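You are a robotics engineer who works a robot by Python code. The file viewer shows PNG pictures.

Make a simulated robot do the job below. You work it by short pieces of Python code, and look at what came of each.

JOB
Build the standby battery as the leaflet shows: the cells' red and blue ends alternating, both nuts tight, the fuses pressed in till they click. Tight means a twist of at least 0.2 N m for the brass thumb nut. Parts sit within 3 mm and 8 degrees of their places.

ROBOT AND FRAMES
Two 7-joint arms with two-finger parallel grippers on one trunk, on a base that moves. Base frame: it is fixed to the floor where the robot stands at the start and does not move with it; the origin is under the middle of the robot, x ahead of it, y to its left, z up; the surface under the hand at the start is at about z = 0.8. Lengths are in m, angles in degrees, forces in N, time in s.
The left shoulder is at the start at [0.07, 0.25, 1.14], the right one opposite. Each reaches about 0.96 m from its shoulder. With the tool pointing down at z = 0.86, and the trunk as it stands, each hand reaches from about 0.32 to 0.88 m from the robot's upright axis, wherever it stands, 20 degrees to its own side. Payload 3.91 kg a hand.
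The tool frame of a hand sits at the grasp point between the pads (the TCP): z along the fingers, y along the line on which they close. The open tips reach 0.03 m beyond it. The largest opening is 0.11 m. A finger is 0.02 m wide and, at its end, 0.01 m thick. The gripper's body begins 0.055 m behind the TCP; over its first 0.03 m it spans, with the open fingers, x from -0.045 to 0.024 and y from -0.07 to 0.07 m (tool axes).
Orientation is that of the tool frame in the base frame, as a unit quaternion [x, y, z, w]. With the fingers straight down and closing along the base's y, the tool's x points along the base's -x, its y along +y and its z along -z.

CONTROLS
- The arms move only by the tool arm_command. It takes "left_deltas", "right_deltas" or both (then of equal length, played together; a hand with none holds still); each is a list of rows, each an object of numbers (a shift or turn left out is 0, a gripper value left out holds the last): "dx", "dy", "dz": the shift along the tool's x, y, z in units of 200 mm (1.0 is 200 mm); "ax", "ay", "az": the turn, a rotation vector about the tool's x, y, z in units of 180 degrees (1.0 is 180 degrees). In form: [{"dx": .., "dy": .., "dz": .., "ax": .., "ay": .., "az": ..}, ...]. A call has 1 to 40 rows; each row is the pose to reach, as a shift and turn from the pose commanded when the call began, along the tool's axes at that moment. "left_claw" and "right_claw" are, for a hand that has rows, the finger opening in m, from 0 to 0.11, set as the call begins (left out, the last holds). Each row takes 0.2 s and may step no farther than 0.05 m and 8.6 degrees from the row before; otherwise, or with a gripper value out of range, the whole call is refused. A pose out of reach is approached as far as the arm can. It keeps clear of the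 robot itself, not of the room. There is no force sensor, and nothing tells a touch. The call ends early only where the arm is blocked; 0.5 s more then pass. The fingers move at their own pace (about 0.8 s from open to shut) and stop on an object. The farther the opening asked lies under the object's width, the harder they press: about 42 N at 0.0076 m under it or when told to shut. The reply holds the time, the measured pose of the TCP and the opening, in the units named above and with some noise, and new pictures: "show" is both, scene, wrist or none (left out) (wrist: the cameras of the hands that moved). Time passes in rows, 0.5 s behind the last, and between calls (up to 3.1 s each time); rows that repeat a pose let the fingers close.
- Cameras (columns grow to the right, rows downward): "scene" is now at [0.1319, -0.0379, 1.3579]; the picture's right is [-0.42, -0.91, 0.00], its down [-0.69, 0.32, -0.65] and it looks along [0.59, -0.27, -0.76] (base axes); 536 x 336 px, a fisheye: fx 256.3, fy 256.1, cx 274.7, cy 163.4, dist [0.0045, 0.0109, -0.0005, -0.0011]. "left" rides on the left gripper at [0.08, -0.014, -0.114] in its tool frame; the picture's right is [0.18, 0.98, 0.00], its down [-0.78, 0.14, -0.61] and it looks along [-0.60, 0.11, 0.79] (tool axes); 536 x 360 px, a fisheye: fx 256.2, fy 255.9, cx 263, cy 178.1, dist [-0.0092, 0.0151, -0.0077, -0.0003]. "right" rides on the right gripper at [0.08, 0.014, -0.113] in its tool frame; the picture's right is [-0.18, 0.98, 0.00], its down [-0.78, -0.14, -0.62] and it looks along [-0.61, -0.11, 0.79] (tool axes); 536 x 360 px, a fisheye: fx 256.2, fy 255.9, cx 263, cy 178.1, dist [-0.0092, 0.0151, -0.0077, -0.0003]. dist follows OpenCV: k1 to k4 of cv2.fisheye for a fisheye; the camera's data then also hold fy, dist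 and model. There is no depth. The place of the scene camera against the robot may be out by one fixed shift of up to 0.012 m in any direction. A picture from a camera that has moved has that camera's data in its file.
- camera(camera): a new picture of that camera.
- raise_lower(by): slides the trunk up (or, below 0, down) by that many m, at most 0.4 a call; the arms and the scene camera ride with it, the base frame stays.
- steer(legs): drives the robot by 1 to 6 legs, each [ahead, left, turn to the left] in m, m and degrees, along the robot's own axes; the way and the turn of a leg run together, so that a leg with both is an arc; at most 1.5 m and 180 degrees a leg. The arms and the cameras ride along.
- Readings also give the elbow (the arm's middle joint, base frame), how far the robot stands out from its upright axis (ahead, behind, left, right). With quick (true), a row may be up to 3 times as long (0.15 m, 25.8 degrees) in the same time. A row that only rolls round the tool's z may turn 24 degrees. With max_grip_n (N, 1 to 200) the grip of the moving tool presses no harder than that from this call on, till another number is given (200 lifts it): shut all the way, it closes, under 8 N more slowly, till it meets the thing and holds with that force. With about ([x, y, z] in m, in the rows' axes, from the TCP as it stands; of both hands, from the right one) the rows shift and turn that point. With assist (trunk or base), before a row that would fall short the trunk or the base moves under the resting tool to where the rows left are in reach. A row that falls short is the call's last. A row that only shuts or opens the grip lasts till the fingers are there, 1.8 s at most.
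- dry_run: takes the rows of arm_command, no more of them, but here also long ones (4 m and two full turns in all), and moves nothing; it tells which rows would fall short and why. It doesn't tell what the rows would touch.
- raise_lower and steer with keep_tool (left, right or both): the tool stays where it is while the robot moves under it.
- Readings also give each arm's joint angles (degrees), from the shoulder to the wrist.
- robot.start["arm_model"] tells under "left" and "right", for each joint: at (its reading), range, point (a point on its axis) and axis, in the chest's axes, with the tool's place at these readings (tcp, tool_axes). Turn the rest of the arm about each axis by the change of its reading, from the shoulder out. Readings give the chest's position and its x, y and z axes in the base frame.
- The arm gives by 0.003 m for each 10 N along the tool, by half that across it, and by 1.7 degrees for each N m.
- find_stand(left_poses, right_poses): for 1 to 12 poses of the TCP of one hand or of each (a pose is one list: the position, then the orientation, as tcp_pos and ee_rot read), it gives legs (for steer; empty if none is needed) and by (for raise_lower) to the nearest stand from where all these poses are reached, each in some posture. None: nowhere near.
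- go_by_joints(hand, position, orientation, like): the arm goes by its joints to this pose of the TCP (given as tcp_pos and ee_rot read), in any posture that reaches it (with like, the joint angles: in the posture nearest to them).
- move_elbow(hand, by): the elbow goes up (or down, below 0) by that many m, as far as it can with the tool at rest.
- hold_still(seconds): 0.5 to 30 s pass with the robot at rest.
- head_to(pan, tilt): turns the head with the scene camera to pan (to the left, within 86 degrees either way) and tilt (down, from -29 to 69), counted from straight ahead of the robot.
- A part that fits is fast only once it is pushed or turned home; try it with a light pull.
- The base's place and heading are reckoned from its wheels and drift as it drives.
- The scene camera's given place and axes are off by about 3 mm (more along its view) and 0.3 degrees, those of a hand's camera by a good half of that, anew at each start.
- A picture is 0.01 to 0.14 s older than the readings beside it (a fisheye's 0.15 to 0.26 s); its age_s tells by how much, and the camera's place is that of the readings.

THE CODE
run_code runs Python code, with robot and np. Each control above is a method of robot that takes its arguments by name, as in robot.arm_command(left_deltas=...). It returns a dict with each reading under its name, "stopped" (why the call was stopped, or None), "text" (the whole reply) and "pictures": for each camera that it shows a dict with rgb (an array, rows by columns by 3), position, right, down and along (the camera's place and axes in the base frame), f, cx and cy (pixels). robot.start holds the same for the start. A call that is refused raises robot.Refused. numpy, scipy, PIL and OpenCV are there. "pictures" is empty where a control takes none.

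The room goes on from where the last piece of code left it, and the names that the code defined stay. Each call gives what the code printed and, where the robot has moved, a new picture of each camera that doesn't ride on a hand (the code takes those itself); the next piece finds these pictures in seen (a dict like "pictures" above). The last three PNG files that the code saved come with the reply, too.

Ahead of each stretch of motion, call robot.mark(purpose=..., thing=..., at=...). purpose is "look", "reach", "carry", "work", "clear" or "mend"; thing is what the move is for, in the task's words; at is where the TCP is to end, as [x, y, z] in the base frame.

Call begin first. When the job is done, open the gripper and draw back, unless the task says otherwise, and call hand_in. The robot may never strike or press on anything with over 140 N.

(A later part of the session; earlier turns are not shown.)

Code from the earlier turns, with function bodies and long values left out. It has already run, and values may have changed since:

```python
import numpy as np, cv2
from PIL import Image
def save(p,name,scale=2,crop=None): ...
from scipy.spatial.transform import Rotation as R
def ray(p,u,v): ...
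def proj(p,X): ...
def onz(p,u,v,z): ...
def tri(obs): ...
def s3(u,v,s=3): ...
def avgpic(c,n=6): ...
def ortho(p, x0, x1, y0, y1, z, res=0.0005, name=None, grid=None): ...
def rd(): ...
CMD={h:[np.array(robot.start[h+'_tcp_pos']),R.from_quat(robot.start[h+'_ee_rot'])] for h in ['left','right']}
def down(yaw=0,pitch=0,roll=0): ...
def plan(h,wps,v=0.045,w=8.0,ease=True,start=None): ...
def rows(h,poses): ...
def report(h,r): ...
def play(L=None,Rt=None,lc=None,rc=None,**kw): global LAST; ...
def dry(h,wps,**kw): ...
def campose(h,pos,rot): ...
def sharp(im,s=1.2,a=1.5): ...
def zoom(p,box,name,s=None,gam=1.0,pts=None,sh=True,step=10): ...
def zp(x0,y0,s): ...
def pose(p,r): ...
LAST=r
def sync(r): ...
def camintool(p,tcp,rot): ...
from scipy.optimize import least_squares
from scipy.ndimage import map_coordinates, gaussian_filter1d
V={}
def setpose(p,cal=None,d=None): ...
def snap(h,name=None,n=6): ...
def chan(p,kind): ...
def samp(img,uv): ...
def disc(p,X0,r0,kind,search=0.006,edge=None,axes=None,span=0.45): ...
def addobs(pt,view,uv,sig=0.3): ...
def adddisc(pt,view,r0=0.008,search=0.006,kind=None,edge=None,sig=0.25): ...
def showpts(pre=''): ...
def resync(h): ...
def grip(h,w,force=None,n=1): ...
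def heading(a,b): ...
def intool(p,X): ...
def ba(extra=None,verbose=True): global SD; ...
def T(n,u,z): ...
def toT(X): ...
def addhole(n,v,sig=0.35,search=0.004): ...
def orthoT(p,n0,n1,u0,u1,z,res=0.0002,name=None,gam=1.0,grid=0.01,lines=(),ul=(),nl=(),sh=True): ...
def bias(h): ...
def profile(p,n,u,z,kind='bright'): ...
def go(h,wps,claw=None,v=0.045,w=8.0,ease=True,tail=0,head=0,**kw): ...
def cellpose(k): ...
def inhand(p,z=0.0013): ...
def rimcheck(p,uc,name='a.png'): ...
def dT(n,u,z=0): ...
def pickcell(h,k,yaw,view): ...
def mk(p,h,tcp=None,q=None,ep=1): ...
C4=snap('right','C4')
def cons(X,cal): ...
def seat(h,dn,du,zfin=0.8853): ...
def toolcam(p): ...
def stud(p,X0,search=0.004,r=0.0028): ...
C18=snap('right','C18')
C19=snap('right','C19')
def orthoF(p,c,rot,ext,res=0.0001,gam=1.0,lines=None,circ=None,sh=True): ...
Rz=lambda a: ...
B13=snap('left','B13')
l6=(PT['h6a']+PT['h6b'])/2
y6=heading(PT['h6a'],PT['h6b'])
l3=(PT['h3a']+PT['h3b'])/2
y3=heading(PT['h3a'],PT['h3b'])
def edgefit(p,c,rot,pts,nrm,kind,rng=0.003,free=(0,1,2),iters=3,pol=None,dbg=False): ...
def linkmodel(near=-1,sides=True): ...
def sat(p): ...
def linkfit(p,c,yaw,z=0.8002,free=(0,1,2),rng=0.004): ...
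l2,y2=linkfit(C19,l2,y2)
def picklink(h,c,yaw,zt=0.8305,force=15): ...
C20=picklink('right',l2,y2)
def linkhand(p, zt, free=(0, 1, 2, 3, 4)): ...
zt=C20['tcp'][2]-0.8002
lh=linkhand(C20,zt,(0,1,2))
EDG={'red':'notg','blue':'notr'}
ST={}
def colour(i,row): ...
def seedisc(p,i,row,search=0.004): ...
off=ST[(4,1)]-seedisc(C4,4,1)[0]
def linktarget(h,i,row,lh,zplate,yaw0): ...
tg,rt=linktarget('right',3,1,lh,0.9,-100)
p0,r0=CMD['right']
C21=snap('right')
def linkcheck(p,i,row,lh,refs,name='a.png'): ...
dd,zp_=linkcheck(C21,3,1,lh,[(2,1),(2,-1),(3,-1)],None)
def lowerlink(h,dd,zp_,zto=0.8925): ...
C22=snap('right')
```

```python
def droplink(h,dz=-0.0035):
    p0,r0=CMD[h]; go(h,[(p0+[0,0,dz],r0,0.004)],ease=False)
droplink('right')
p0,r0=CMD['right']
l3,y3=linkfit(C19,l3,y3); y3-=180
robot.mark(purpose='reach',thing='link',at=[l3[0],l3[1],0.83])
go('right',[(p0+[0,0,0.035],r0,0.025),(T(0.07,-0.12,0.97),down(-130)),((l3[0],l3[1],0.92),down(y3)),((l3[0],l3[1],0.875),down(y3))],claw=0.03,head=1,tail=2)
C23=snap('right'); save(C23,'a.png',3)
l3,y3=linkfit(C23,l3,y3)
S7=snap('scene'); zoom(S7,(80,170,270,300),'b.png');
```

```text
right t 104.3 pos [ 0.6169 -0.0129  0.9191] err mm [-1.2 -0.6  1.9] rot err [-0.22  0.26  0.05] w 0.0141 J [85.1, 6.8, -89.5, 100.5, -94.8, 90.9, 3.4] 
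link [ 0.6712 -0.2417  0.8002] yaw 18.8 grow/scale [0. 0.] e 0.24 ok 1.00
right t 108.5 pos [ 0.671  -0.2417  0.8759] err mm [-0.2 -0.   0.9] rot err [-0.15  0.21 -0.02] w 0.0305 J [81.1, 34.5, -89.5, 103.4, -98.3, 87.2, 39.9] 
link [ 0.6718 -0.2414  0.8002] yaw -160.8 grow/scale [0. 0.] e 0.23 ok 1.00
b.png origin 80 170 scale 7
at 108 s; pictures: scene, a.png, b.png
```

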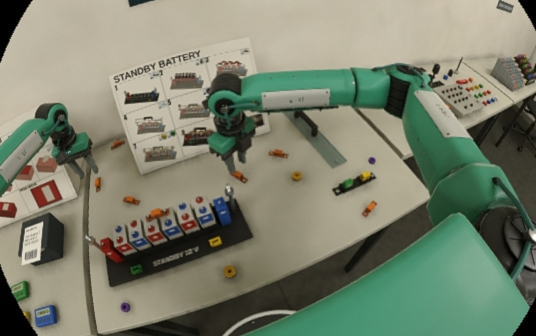

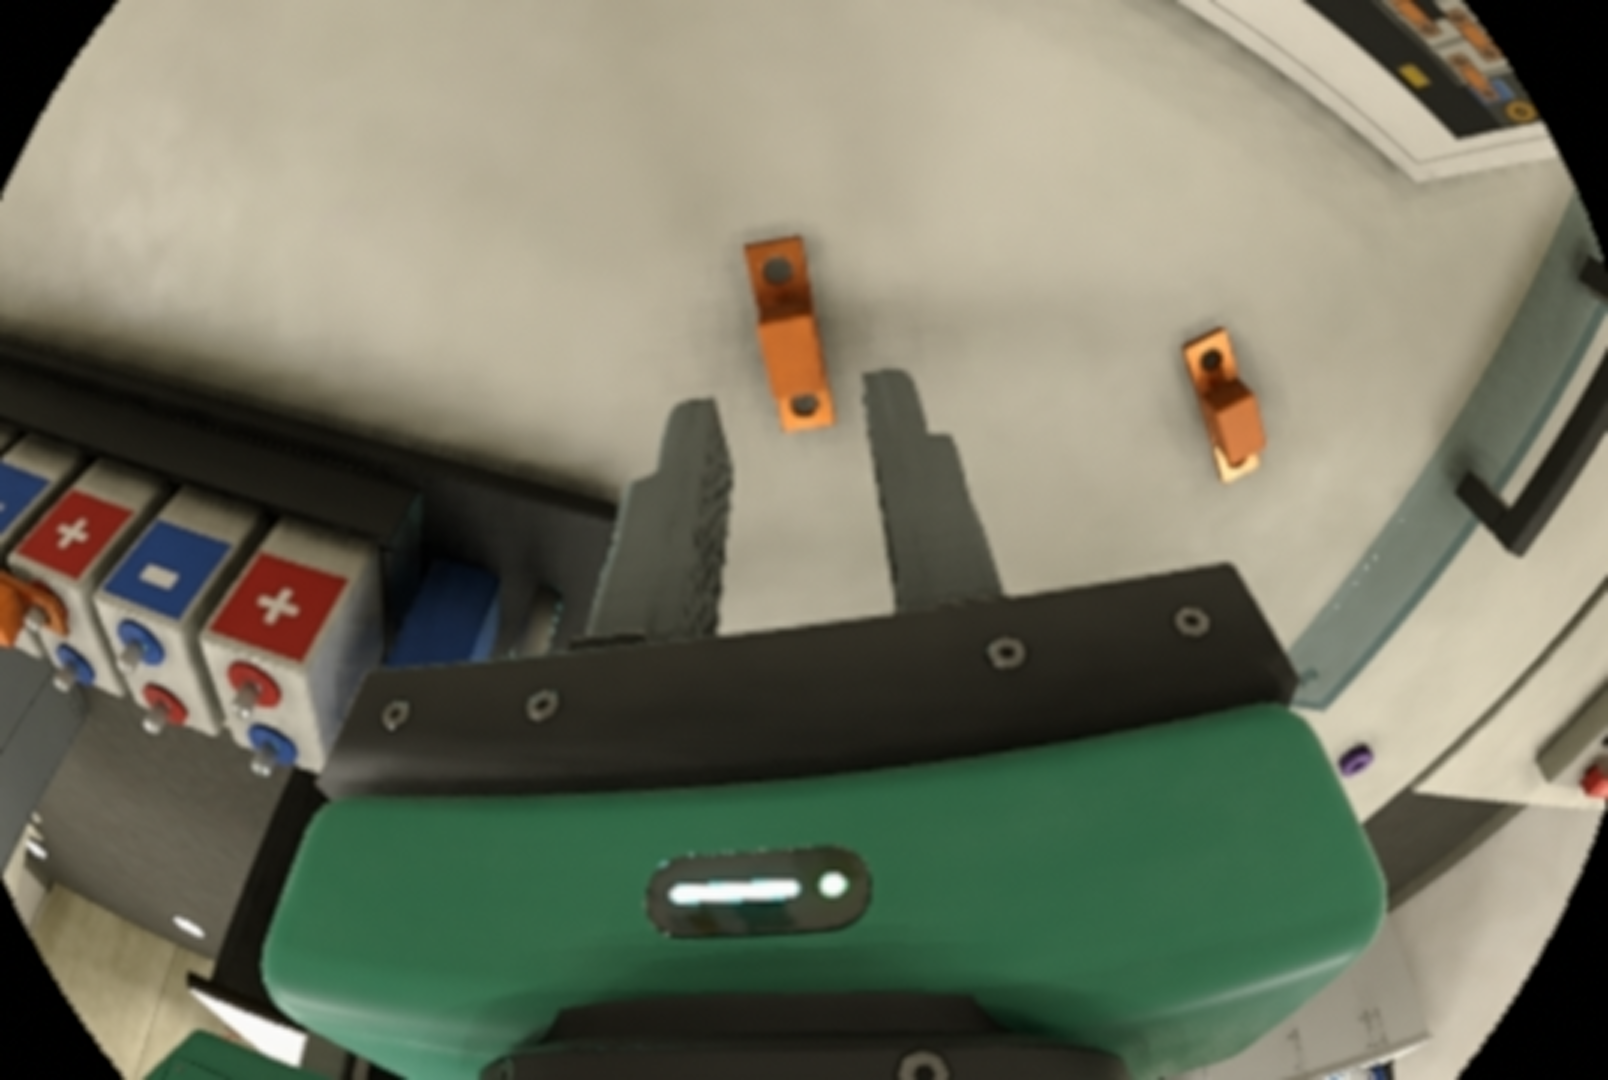

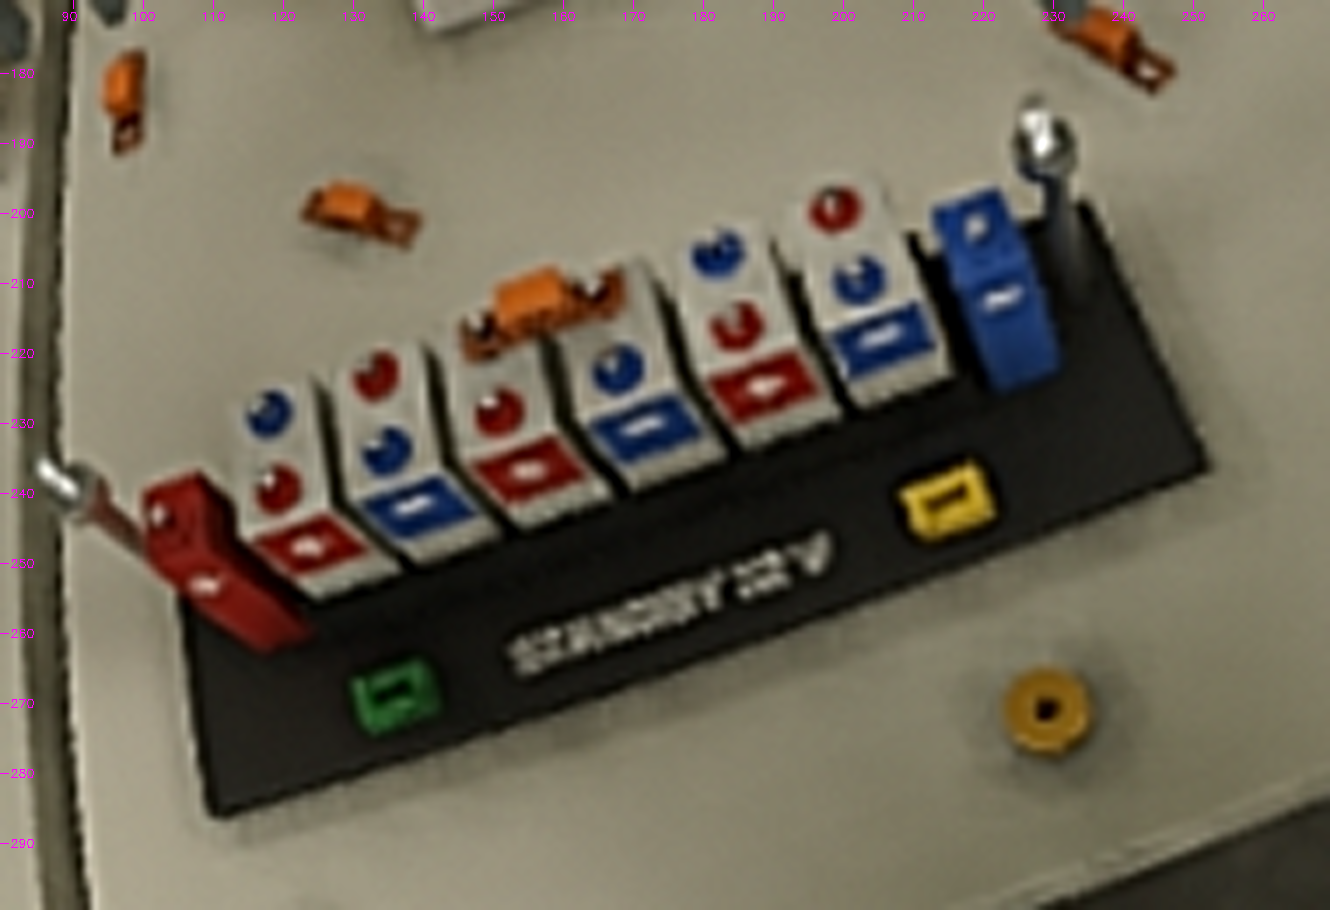

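```python
def picklink(h,c,yaw,zt=0.830,force=15):
    b=bias(h); b[2]=0
    tg=np.array([c[0],c[1],zt])-b
    go(h,[(tg+[0,0,0.015],down(yaw),0.03),(tg,down(yaw),0.012)])
    grip(h,0.0,force=force)
    p=snap(h)
    zt=0.5*(p['tcp'][2]+zt+0.0004)-0.8002
    linkhand(p,zt); lh=linkhand(p,zt,(0,1,2))
    return p,lh
C24,lh=picklink('right',l3,y3)
zoom(C24,(190,70,340,200),'b.png',5)
tg,rt=linktarget('right',6,-1,lh,0.9,-100)
p0,r0=CMD['right']
robot.mark(purpose='carry',thing='link',at=(tg-[0,0,0.013]).tolist())
go('right',[(p0+[0,0,0.03],r0,0.025),(p0+[-0.005,0.02,0.125],down(-142)),(T(0.03,-0.14,0.965),down(-112)),(tg+dT(0.0005,0,0.02),rt),(tg+dT(0.0005,0),rt,0.012)],tail=2)
C25=snap('right')
dd,zp_=linkcheck(C25,6,-1,lh,[(5,1),(5,-1),(6,1)])
```

```text
right t 109.7 pos [ 0.6704 -0.2414  0.8305] err mm [-1.6 -0.   0.5] rot err [-0.04  0.23  0.13] w 0.0305 J [77.5, 33.9, -91.4, 101.4, -102.0, 83.9, 38.7] 
right t 111.4 pos [ 0.6721 -0.2396  0.8317] err mm [0.1 1.8 1.7] rot err [-0.26  0.19  0.13] w 0.0143 J [77.5, 33.8, -91.5, 101.5, -102.1, 84.1, 38.9] 
in hand [ 0.12 -0.14 30.85] turn 0.72 [0.0002 0.0175] e 0.18 ok 1.00
in hand [ 0.57 -0.31 30.85] turn 1.31 [0. 0.] e 0.24 ok 1.00
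b.png origin 190 70 scale 5
right t 114.2 pos [ 0.5688 -0.1282  0.9323] err mm [-2.3 -0.4  1.5] rot err [-0.07  0.09  0.35] w 0.0143 J [86.5, 24.7, -88.4, 118.3, -92.8, 91.9, 2.8] 
 ref (5, 1) [-1.   0.8] 8.36 0.06
 ref (5, -1) [-1.4  0.8] 8.35 0.06
 ref (6, 1) [-0.9  1.6] 8.41 0.12
 stud minus hole [0.7 1.3] [0.5 2.4] plate z 0.9014
a.png origin 170 30 scale 6
at 114 s; pictures: scene, b.png, a.png
```

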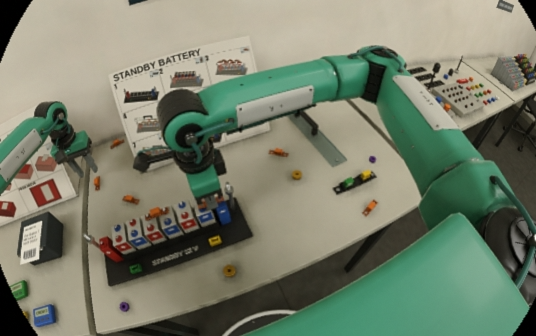

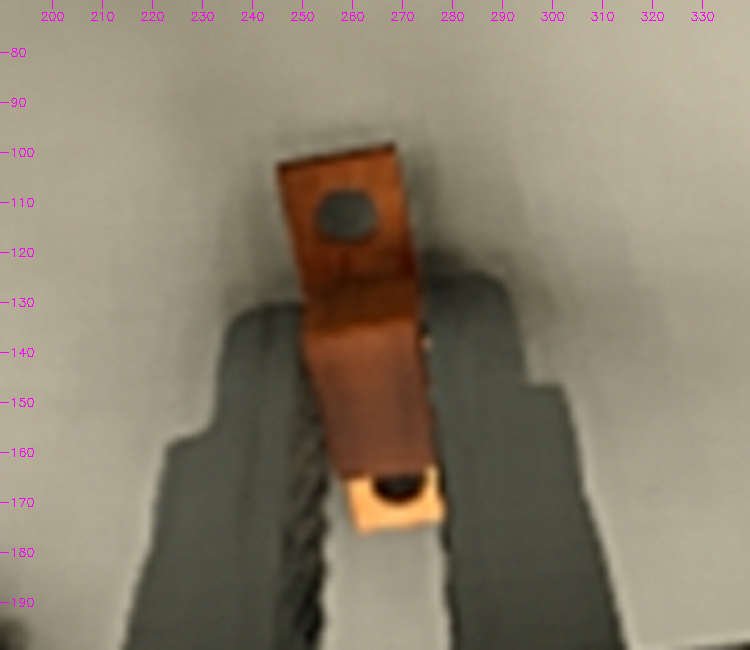

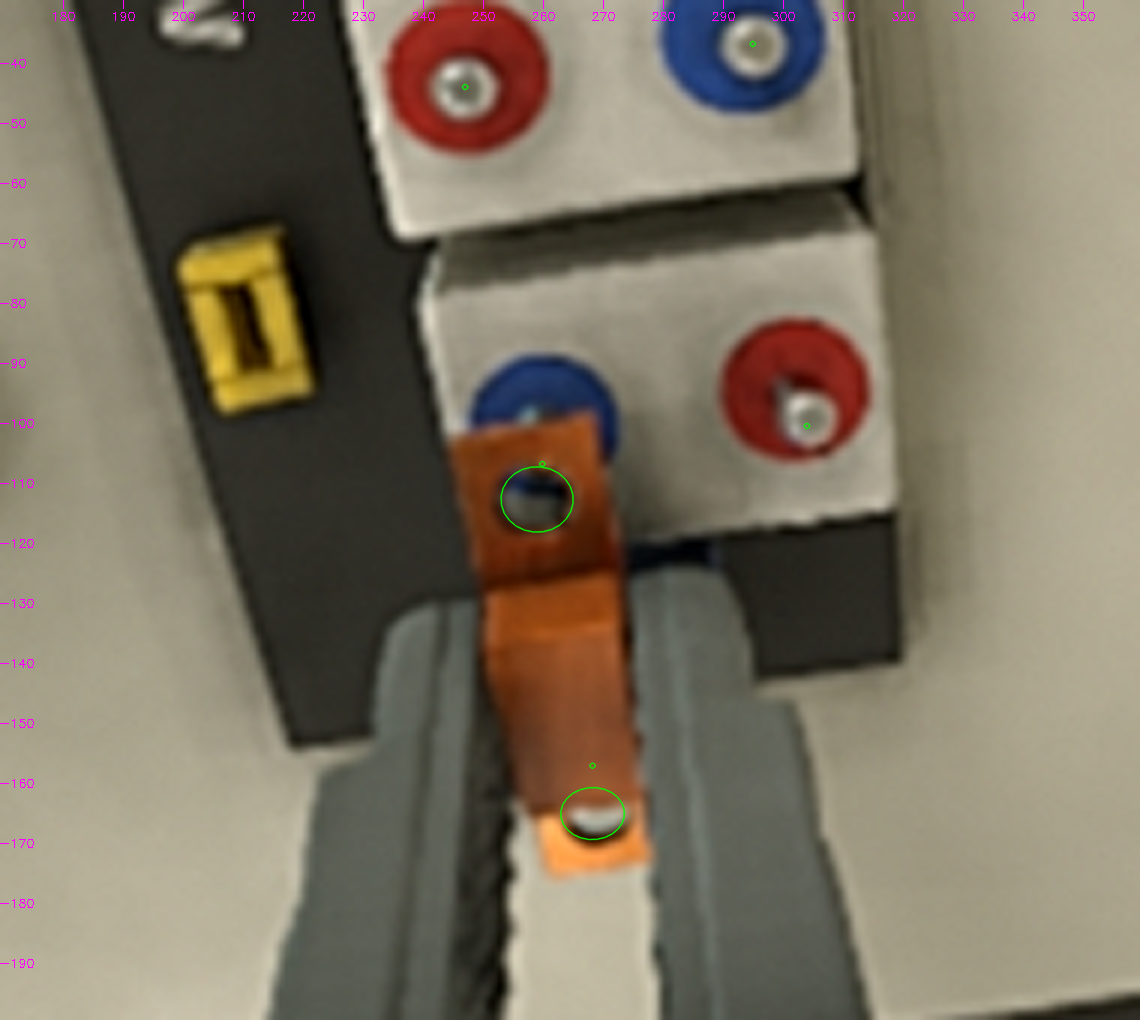

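```python
def linkhand2(p,zt):
    tc=toolcam(p); P_,N_=linkmodel(1); m=P_[:,0]>0
    c,rot,ex,e,ok=edgefit(tc,[0,0,zt],R.identity(),P_[m],N_[m],sat(p),0.003,(0,1,3))
    print('in hand',(c*1000).round(2),ex.round(4),'e %.2f ok %.2f'%(e*1000,ok)); return c,0.0
linkhand2(C20,0.0293)
lh=linkhand2(C24,0.0298)
ST[(6,1)]+=[0.0002,0.0006]; ST[(6,-1)]+=[0.0002,0.0006]
dd,zp_=linkcheck(C25,6,-1,lh,[(5,1),(5,-1),(6,1)],None)
def lowerlink(h,dd,zp_,zto=0.8925,rot=None):
    p0,r0=CMD[h]; d=dT(*dd); e0=bias(h)[2]; rot=rot or r0
    go(h,[(p0+d+[0,0,0.8985-zp_],rot,0.003),(p0+d+[0,0,zto-zp_],rot,0.003)],tail=1)
    return bias(h)[2]-e0
tg,rt=linktarget('right',6,-1,lh,0.9,-100)
print(lowerlink('right',dd,zp_,rot=rt))
C26=snap('right'); linkcheck(C26,6,-1,lh,[(5,1),(5,-1),(6,1)]);
```

```text
in hand [ 1.36  0.31 29.3 ] [-0.0002  0.    ] e 0.11 ok 1.00
in hand [ 1.    0.23 29.8 ] [0.0002 0.    ] e 0.12 ok 1.00
 ref (5, 1) [-1.   0.8] 8.36 0.06
 ref (5, -1) [-1.4  0.8] 8.35 0.06
 ref (6, 1) [-1.1  1.1] 8.41 0.11
 stud minus hole [0.8 1.3] [-0.6  1.8] plate z 0.9025
right t 115.5 pos [ 0.5703 -0.1271  0.9211] err mm [-1.1 -0.8  0.2] rot err [0.09 0.07 0.14] w 0.0143 J [85.5, 24.6, -89.0, 118.3, -94.2, 91.0, 4.5] 
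-0.0012322636167035883
 ref (5, 1) [0.3 0.8] 8.33 0.06
 ref (5, -1) [0.1 0.9] 8.33 0.06
 ref (6, 1) [0.1 1.3] 8.42 0.13
 stud minus hole [ 0.2 -0. ] [0.1 0.5] plate z 0.8913
a.png origin 170 30 scale 6
at 116 s; pictures: scene, a.png
```

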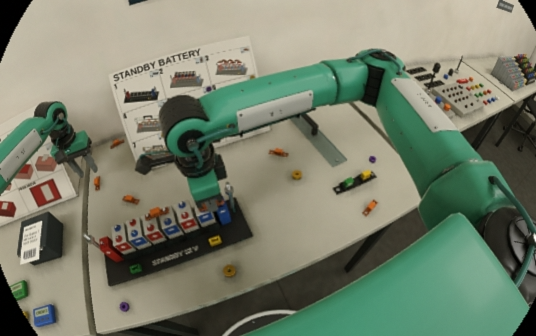

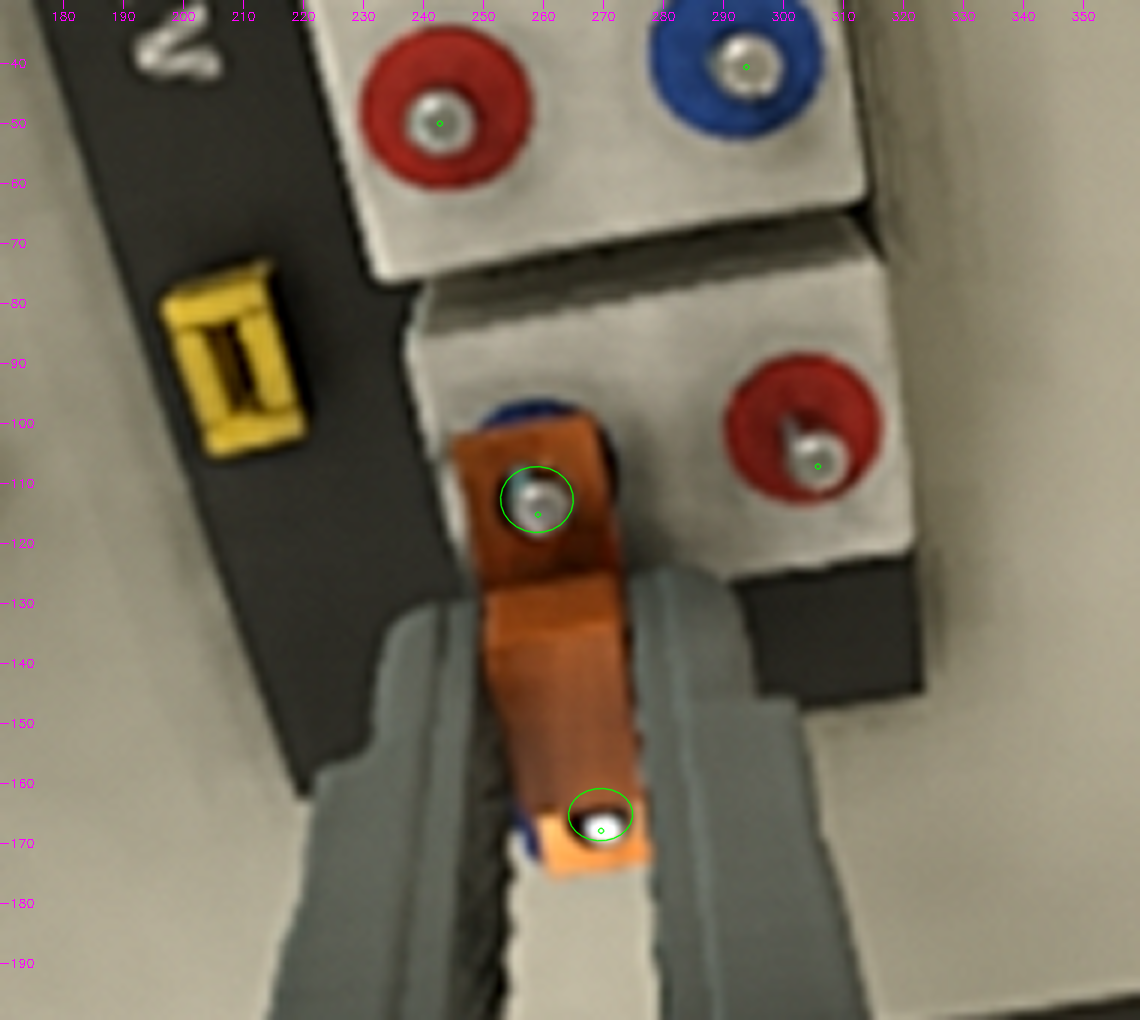

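```python
def picklink(h,c,yaw,zt=0.830,force=15):
    b=bias(h); b[2]=0
    tg=np.array([c[0],c[1],zt])-b
    go(h,[(tg+[0,0,0.015],down(yaw),0.03),(tg,down(yaw),0.012)])
    grip(h,0.0,force=force)
    p=snap(h); lh=linkhand2(p,zt-0.8002)
    assert 0.012<LAST[h+'_width']<0.016
    return p,lh
l4,y4=linkfit(C23,(0.675,-0.378),38,rng=0.006); y4-=180
droplink('right')
p0,r0=CMD['right']
robot.mark(purpose='reach',thing='link',at=[l4[0],l4[1],0.83])
go('right',[(p0+[0,0,0.05],r0,0.03),(T(0.06,-0.21,0.97),down(-118)),((l4[0],l4[1],0.915),down(y4)),((l4[0],l4[1],0.875),down(y4))],claw=0.03,head=1,tail=2)
C27=snap('right'); save(C27,'c.png',2)
l4b,y4=linkfit(C27,l4,y4); assert np.linalg.norm(l4b-l4)<0.005
C28,lh=picklink('right',l4b,y4)
zoom(C28,(190,70,340,200),'b.png',5)
tg,rt=linktarget('right',5,1,lh,0.9,-100)
p0,r0=CMD['right']
robot.mark(purpose='carry',thing='link',at=(tg-[0,0,0.013]).tolist())
go('right',[(p0+[0,0,0.03],r0,0.025),(T(0.09,-0.25,0.95),down(-125)),(T(0.04,-0.12,0.965),down(-106)),(tg+dT(0.0005,0.001,0.02),rt),(tg+dT(0.0005,0.001),rt,0.012)],tail=2)
C29=snap('right')
dd,zp_=linkcheck(C29,5,1,lh,[(4,-1),(5,-1)])
```

```text
link [ 0.6759 -0.3771  0.8002] yaw 38.4 grow/scale [0. 0.] e 0.30 ok 0.69
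right t 115.9 pos [ 0.5696 -0.1259  0.919 ] err mm [-1.8  0.4  1.6] rot err [ 0.07 -0.09  0.14] w 0.0143 J [85.3, 24.5, -89.2, 118.1, -94.5, 90.9, 4.5] 
right t 119.1 pos [ 0.6749 -0.3778  0.8749] err mm [-1.  -0.7 -0.1] rot err [-0.15  0.07 -0.08] w 0.0305 J [81.8, 48.5, -89.4, 100.9, -96.6, 85.5, 4.1] 
link [ 0.6746 -0.3769  0.8002] yaw -139.1 grow/scale [0. 0.] e 0.32 ok 1.00
right t 120.2 pos [ 0.6749 -0.377   0.8318] err mm [-0.6 -0.7  1.8] rot err [0.03 0.25 0.2 ] w 0.0305 J [78.1, 47.7, -90.9, 99.5, -99.6, 81.9, 1.3] 
right t 121.9 pos [ 0.675  -0.3766  0.8319] err mm [-0.5 -0.3  1.9] rot err [-0.12  0.32  0.05] w 0.0142 J [78.1, 47.6, -90.9, 99.5, -99.7, 82.0, 1.4] 
in hand [ 1.07  0.44 29.8 ] [0. 0.] e 0.14 ok 1.00
b.png origin 190 70 scale 5
right t 125.0 pos [ 0.6044 -0.0912  0.9295] err mm [-0.9  1.1 -0.3] rot err [0.   0.   0.11] w 0.0142 J [86.0, 18.3, -88.2, 109.9, -93.6, 91.8, -0.3] 
 ref (4, -1) [-0.6  0.9] 8.42 0.1
 ref (5, -1) [-0.5  1.1] 8.46 0.08
 stud minus hole [ 0.1 -0.7] [ 0.  -1.2] plate z 0.8997
a.png origin 170 30 scale 6
at 125 s; pictures: scene, c.png, b.png, a.png
```

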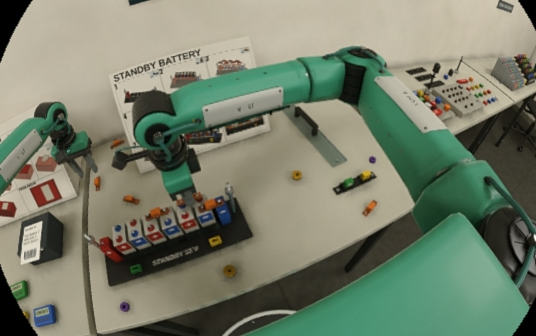

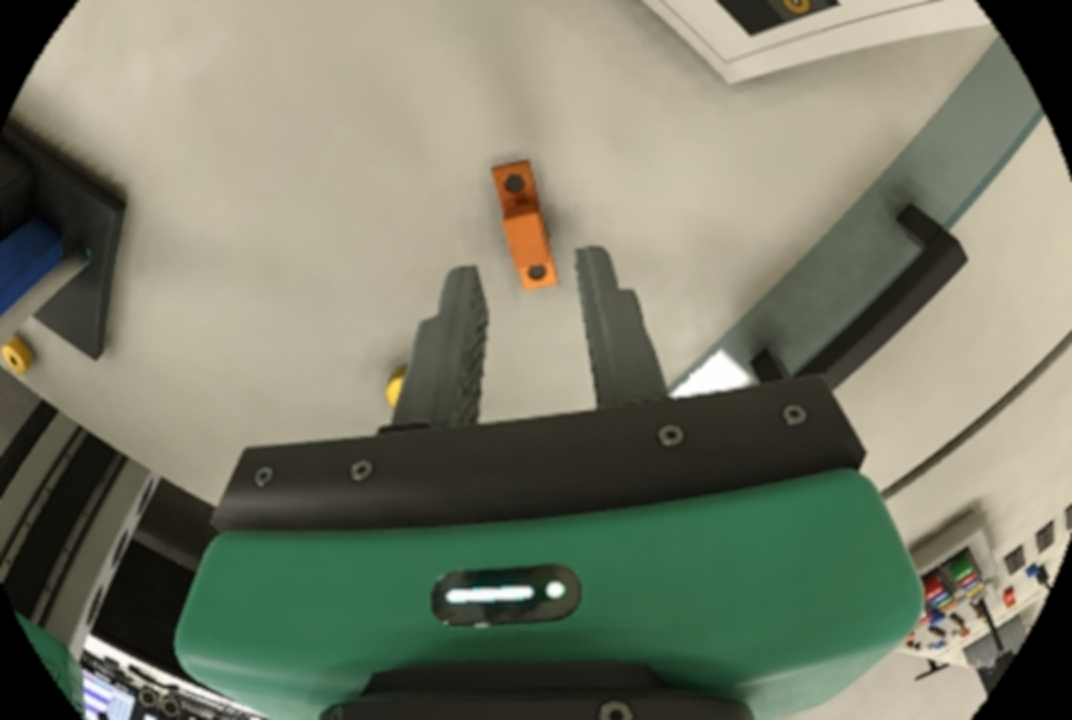

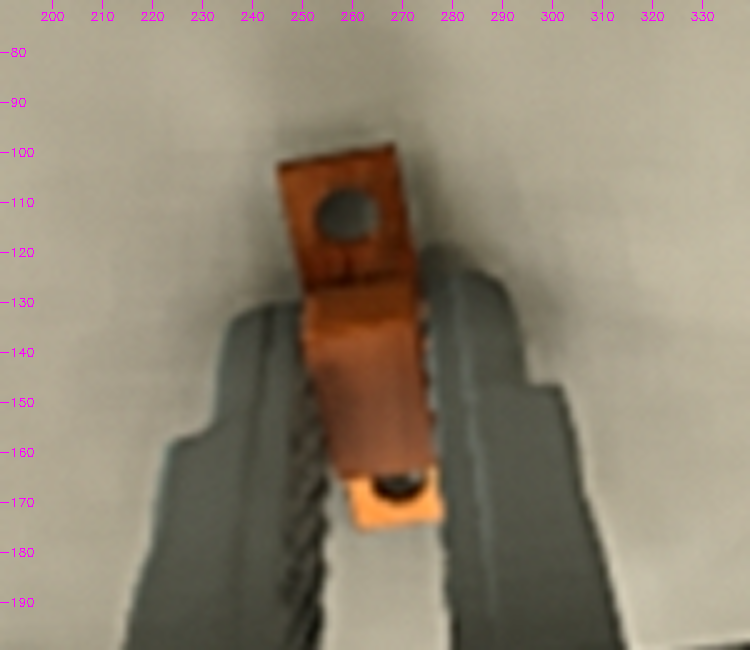

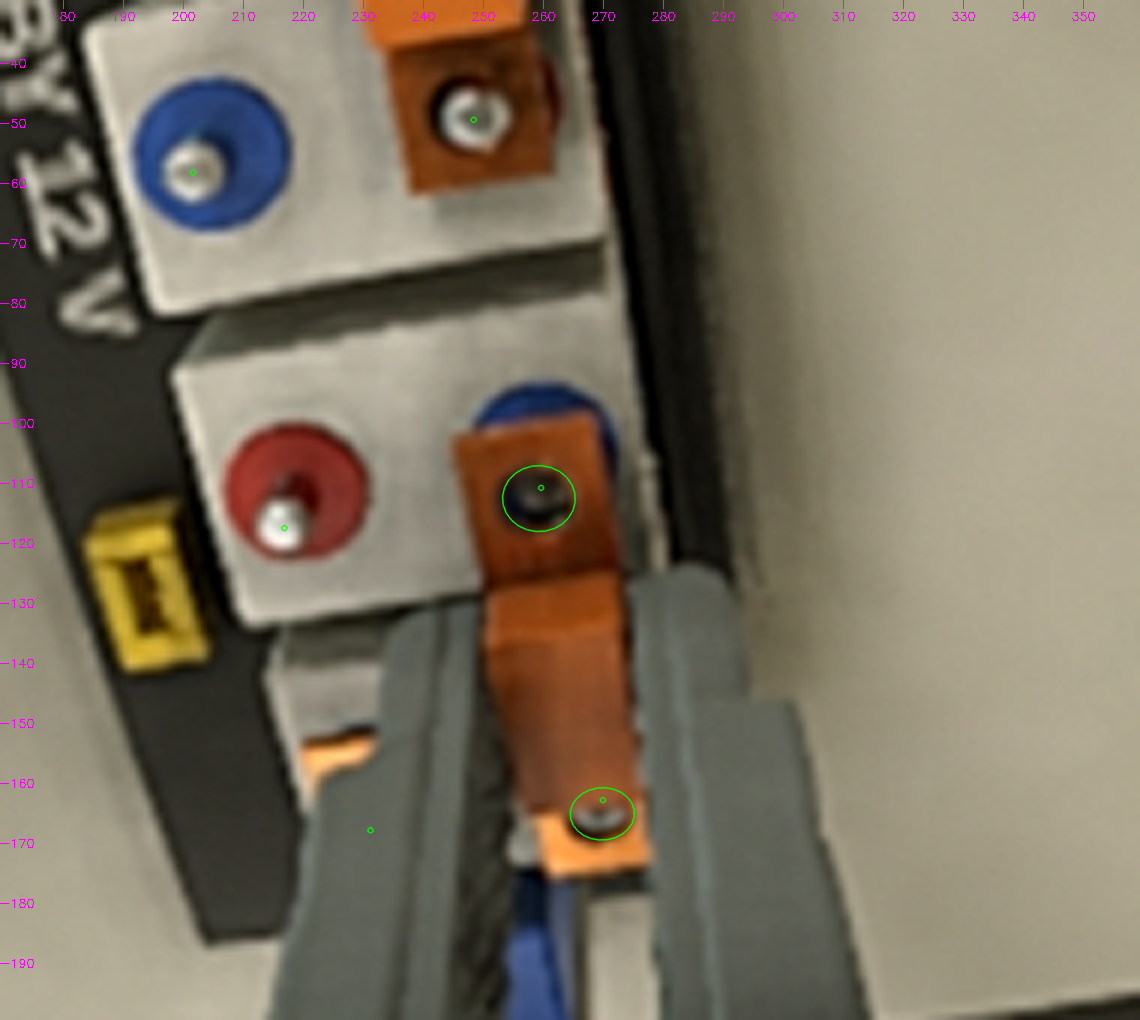

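```python
print(lowerlink('right',dd*0.8,0.9005,zto=0.8915))
C30=snap('right'); linkcheck(C30,5,1,lh,[(4,-1),(5,-1)]);
```

```text
right t 126.7 pos [ 0.6036 -0.0925  0.9208] err mm [-1.6  0.6  0. ] rot err [0.   0.   0.11] w 0.0142 J [85.3, 18.7, -88.8, 110.1, -94.5, 91.2, -0.5] 
0.00029999999999996696
 ref (4, -1) [-1.1  1. ] 8.45 0.07
 ref (5, -1) [-1.1  0.9] 8.53 0.09
 stud minus hole [0.  0.7] [-0.   0.2] plate z 0.891
a.png origin 170 30 scale 6
at 127 s; pictures: scene, a.png
```

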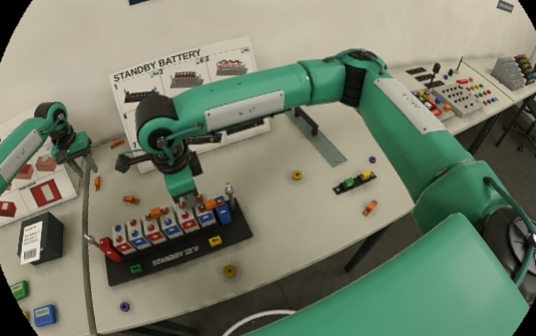

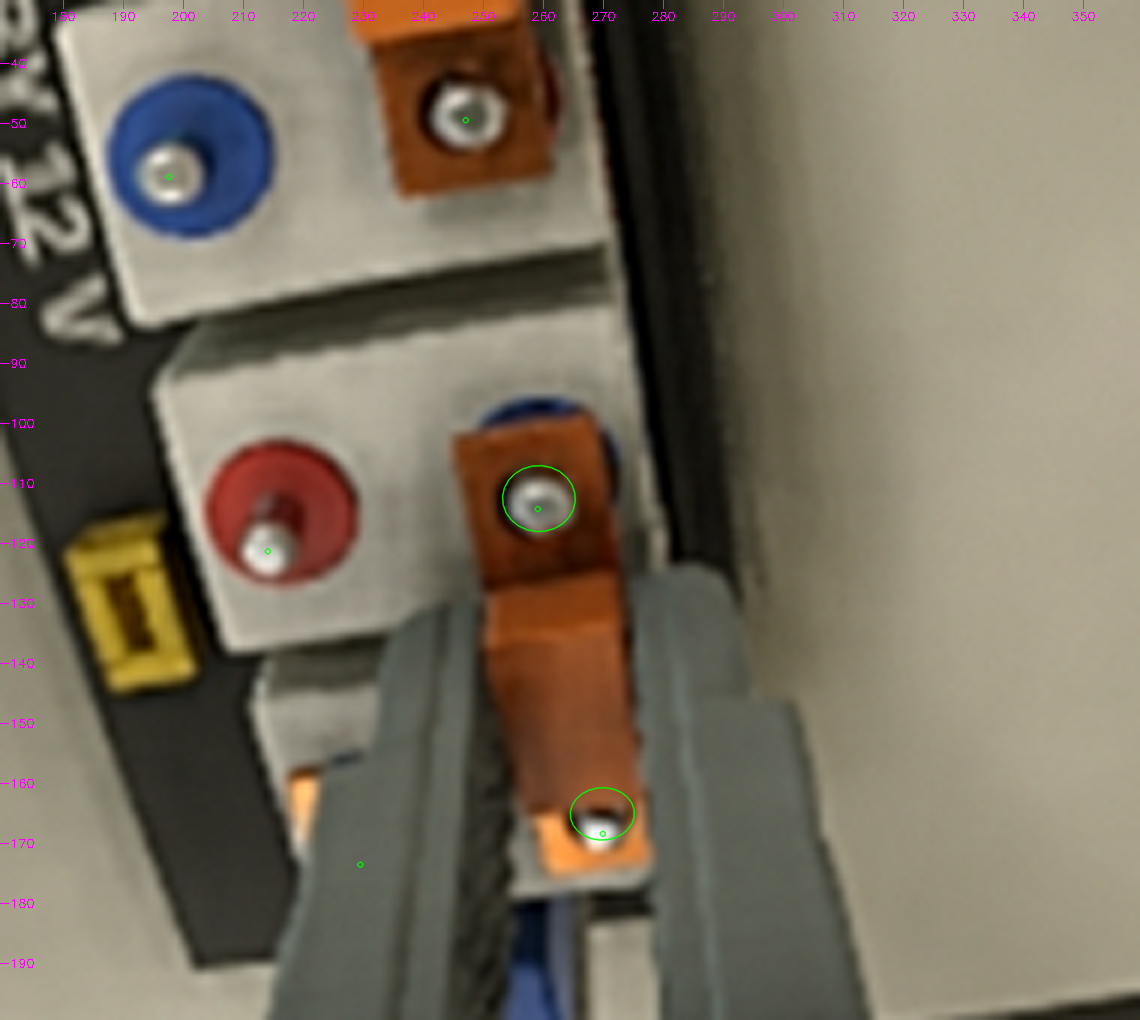

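```python
l5,y5=linkfit(V['R2'],(0.388,-0.4606),-81.5)
p0,r0=CMD['right']
w=[(p0+[0,0,0.05],r0,0.03),(T(-0.07,-0.2,0.96),down(-95)),((l5[0]+0.015,l5[1]+0.02,0.90),down(y5)),((l5[0],l5[1],0.87),down(y5))]
r=dry('right',w+[((l5[0],l5[1],0.83),down(y5))])
assert 'every row is in reach' in r['text']
droplink('right',-0.003)
robot.mark(purpose='reach',thing='link',at=[l5[0],l5[1],0.83])
go('right',w,claw=0.03,head=1,tail=2)
C31=snap('right'); save(C31,'c.png',2)
l5b,y5=linkfit(C31,l5,y5); assert np.linalg.norm(l5b-l5)<0.005
C32,lh=picklink('right',l5b,y5)
zoom(C32,(190,70,340,200),'b.png',5)
tg,rt=linktarget('right',4,-1,lh,0.9,-100)
p0,r0=CMD['right']
robot.mark(purpose='carry',thing='link',at=(tg-[0,0,0.013]).tolist())
go('right',[(p0+[0.002,0,0.03],r0,0.025),(p0+[0.06,0.08,0.08],down(-86)),(T(-0.06,-0.13,0.96),down(-97)),(tg+dT(0.0005,0.001,0.022),rt),(tg+dT(0.0005,0.001),rt,0.012)],tail=2)
C33=snap('right')
dd,zp_=linkcheck(C33,4,-1,lh,[(3,-1)])
```

```text
link [ 0.388  -0.4615  0.8002] yaw -81.4 grow/scale [0. 0.] e 0.39 ok 1.00
15 every row is in reach
right t 127.1 pos [ 0.6051 -0.0935  0.9203] err mm [-0.1 -0.4  2.5] rot err [0.   0.   0.11] w 0.0142 J [85.2, 18.7, -88.8, 110.1, -94.7, 91.1, -0.5] 
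right t 131.6 pos [ 0.3863 -0.4618  0.8708] err mm [-1.7 -0.3  0.8] rot err [-0.01  0.16 -0.06] w 0.0302 J [74.7, 93.2, -91.4, 141.2, -102.7, 78.9, -59.7] 
link [ 0.3878 -0.4584  0.8002] yaw -81.6 grow/scale [0. 0.] e 0.13 ok 1.00
right t 132.7 pos [ 0.3885 -0.458   0.8302] err mm [-1.1  0.1  0.2] rot err [-0.01  0.16  0.13] w 0.0302 J [70.1, 90.5, -94.7, 139.2, -109.0, 74.1, -57.5] 
right t 134.5 pos [ 0.3881 -0.458   0.83  ] err mm [-1.5  0.1  0. ] rot err [0.06 0.25 0.13] w 0.0143 J [70.0, 90.6, -94.6, 139.2, -109.1, 74.0, -57.6] 
in hand [-1.63  0.18 29.8 ] [-0.  0.] e 0.17 ok 1.00
b.png origin 190 70 scale 5
right t 138.9 pos [ 0.5841 -0.0471  0.9302] err mm [-0.8 -1.8  0.4] rot err [-0.09 -0.07  0.24] w 0.0143 J [85.2, 12.3, -88.5, 109.7, -94.5, 92.2, 6.5] 
 ref (3, -1) [-0.2 -1.2] 8.39 0.01
 stud minus hole [-0.2 -0.3] [-0.3 -0.1] plate z 0.9004
a.png origin 170 30 scale 6
at 139 s; pictures: scene, c.png, b.png, a.png
```

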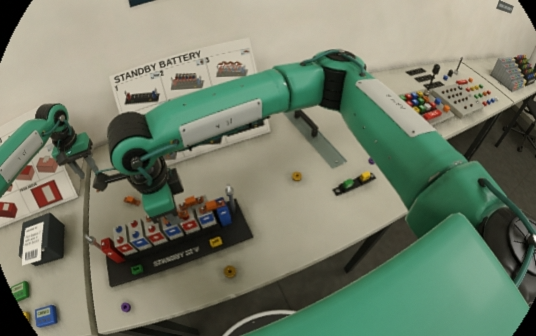

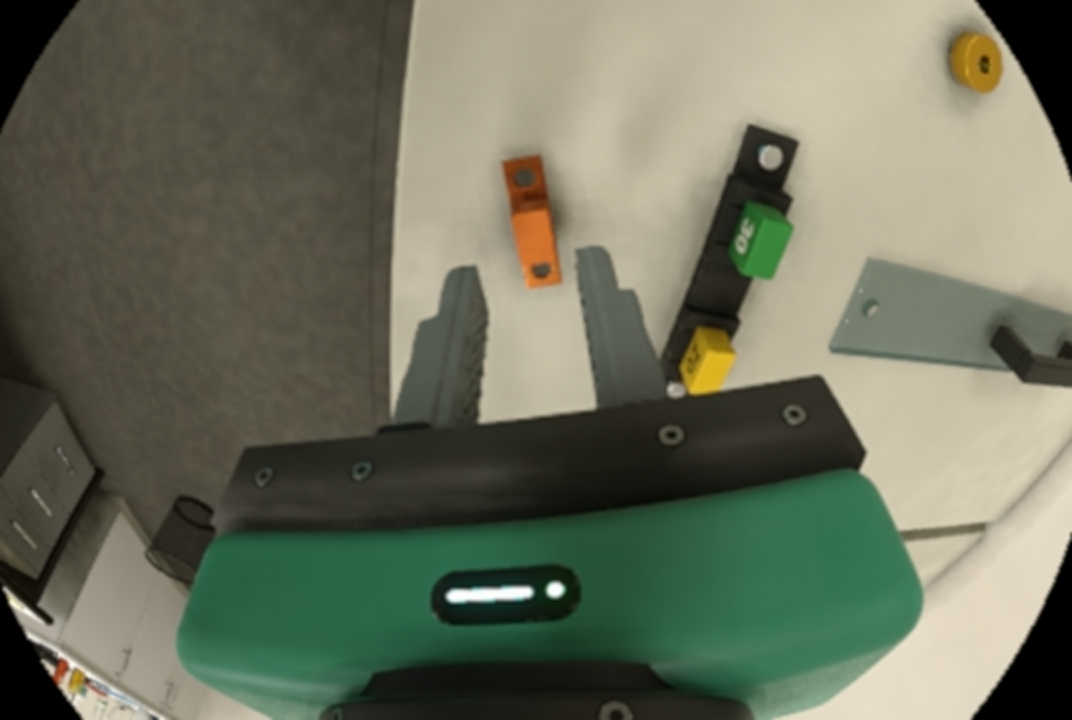

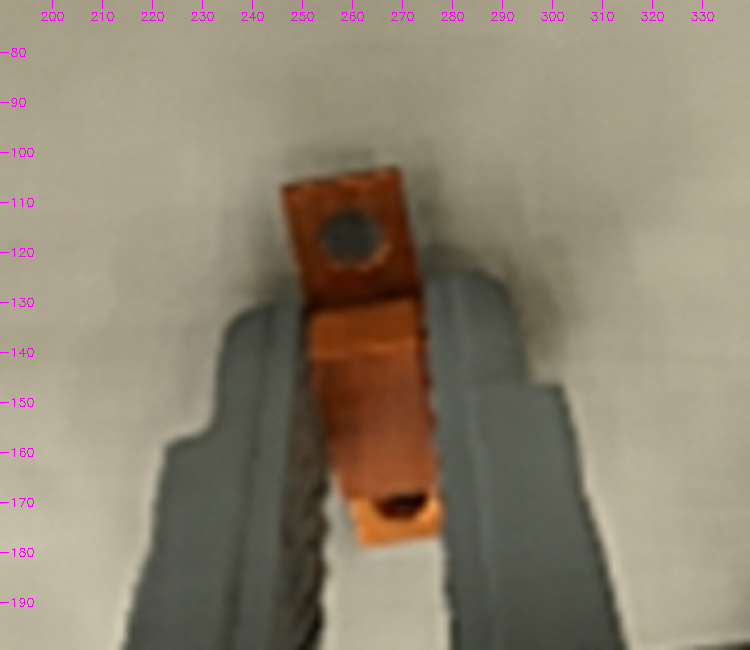

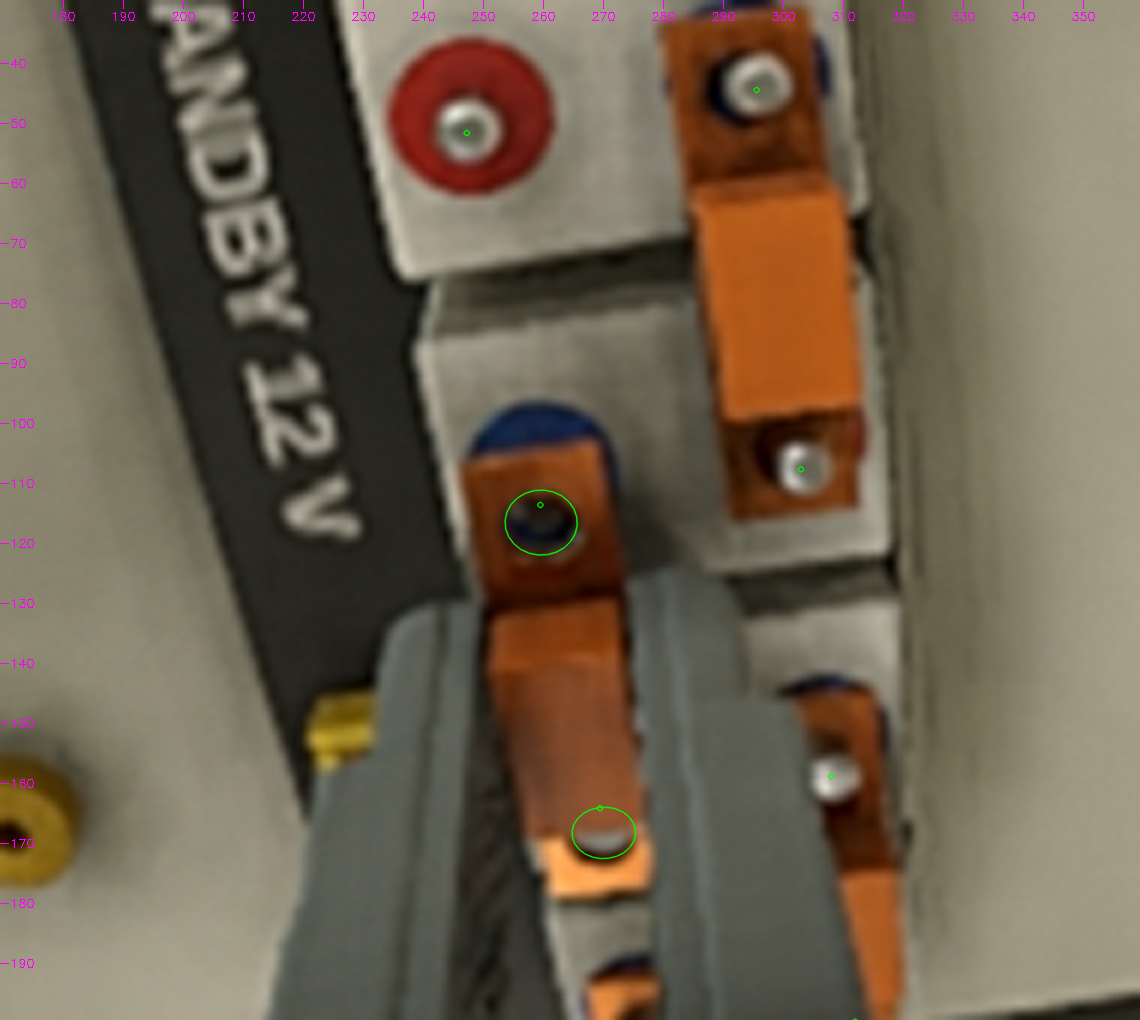

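```python
print(lowerlink('right',dd*0.8,0.9004,zto=0.8915))
C34=snap('right'); linkcheck(C34,4,-1,lh,[(3,-1)]);
cv0=np.array([0.728,-0.520,0.802]); cy=-6.3
ims=[orthoF(p,cv0,Rz(cy),(-0.2,0.2,-0.05,0.05),res=0.0004) for p in [V['C8'],V['C9'],C27,C31,V['R2'],V['S6']]]
Image.fromarray(np.hstack(ims)).save('b.png')
```

```text
right t 140.1 pos [ 0.5844 -0.0456  0.9207] err mm [-0.3 -0.2 -0.2] rot err [-0.09 -0.07  0.24] w 0.0143 J [84.6, 12.3, -89.1, 109.7, -95.4, 91.6, 6.5] 
-0.0006000000000000449
 ref (3, -1) [0.7 1.4] 8.29 0.02
 stud minus hole [0.7 0.8] [0.5 0.9] plate z 0.8909
a.png origin 170 30 scale 6
at 140 s; pictures: scene, a.png, b.png
```

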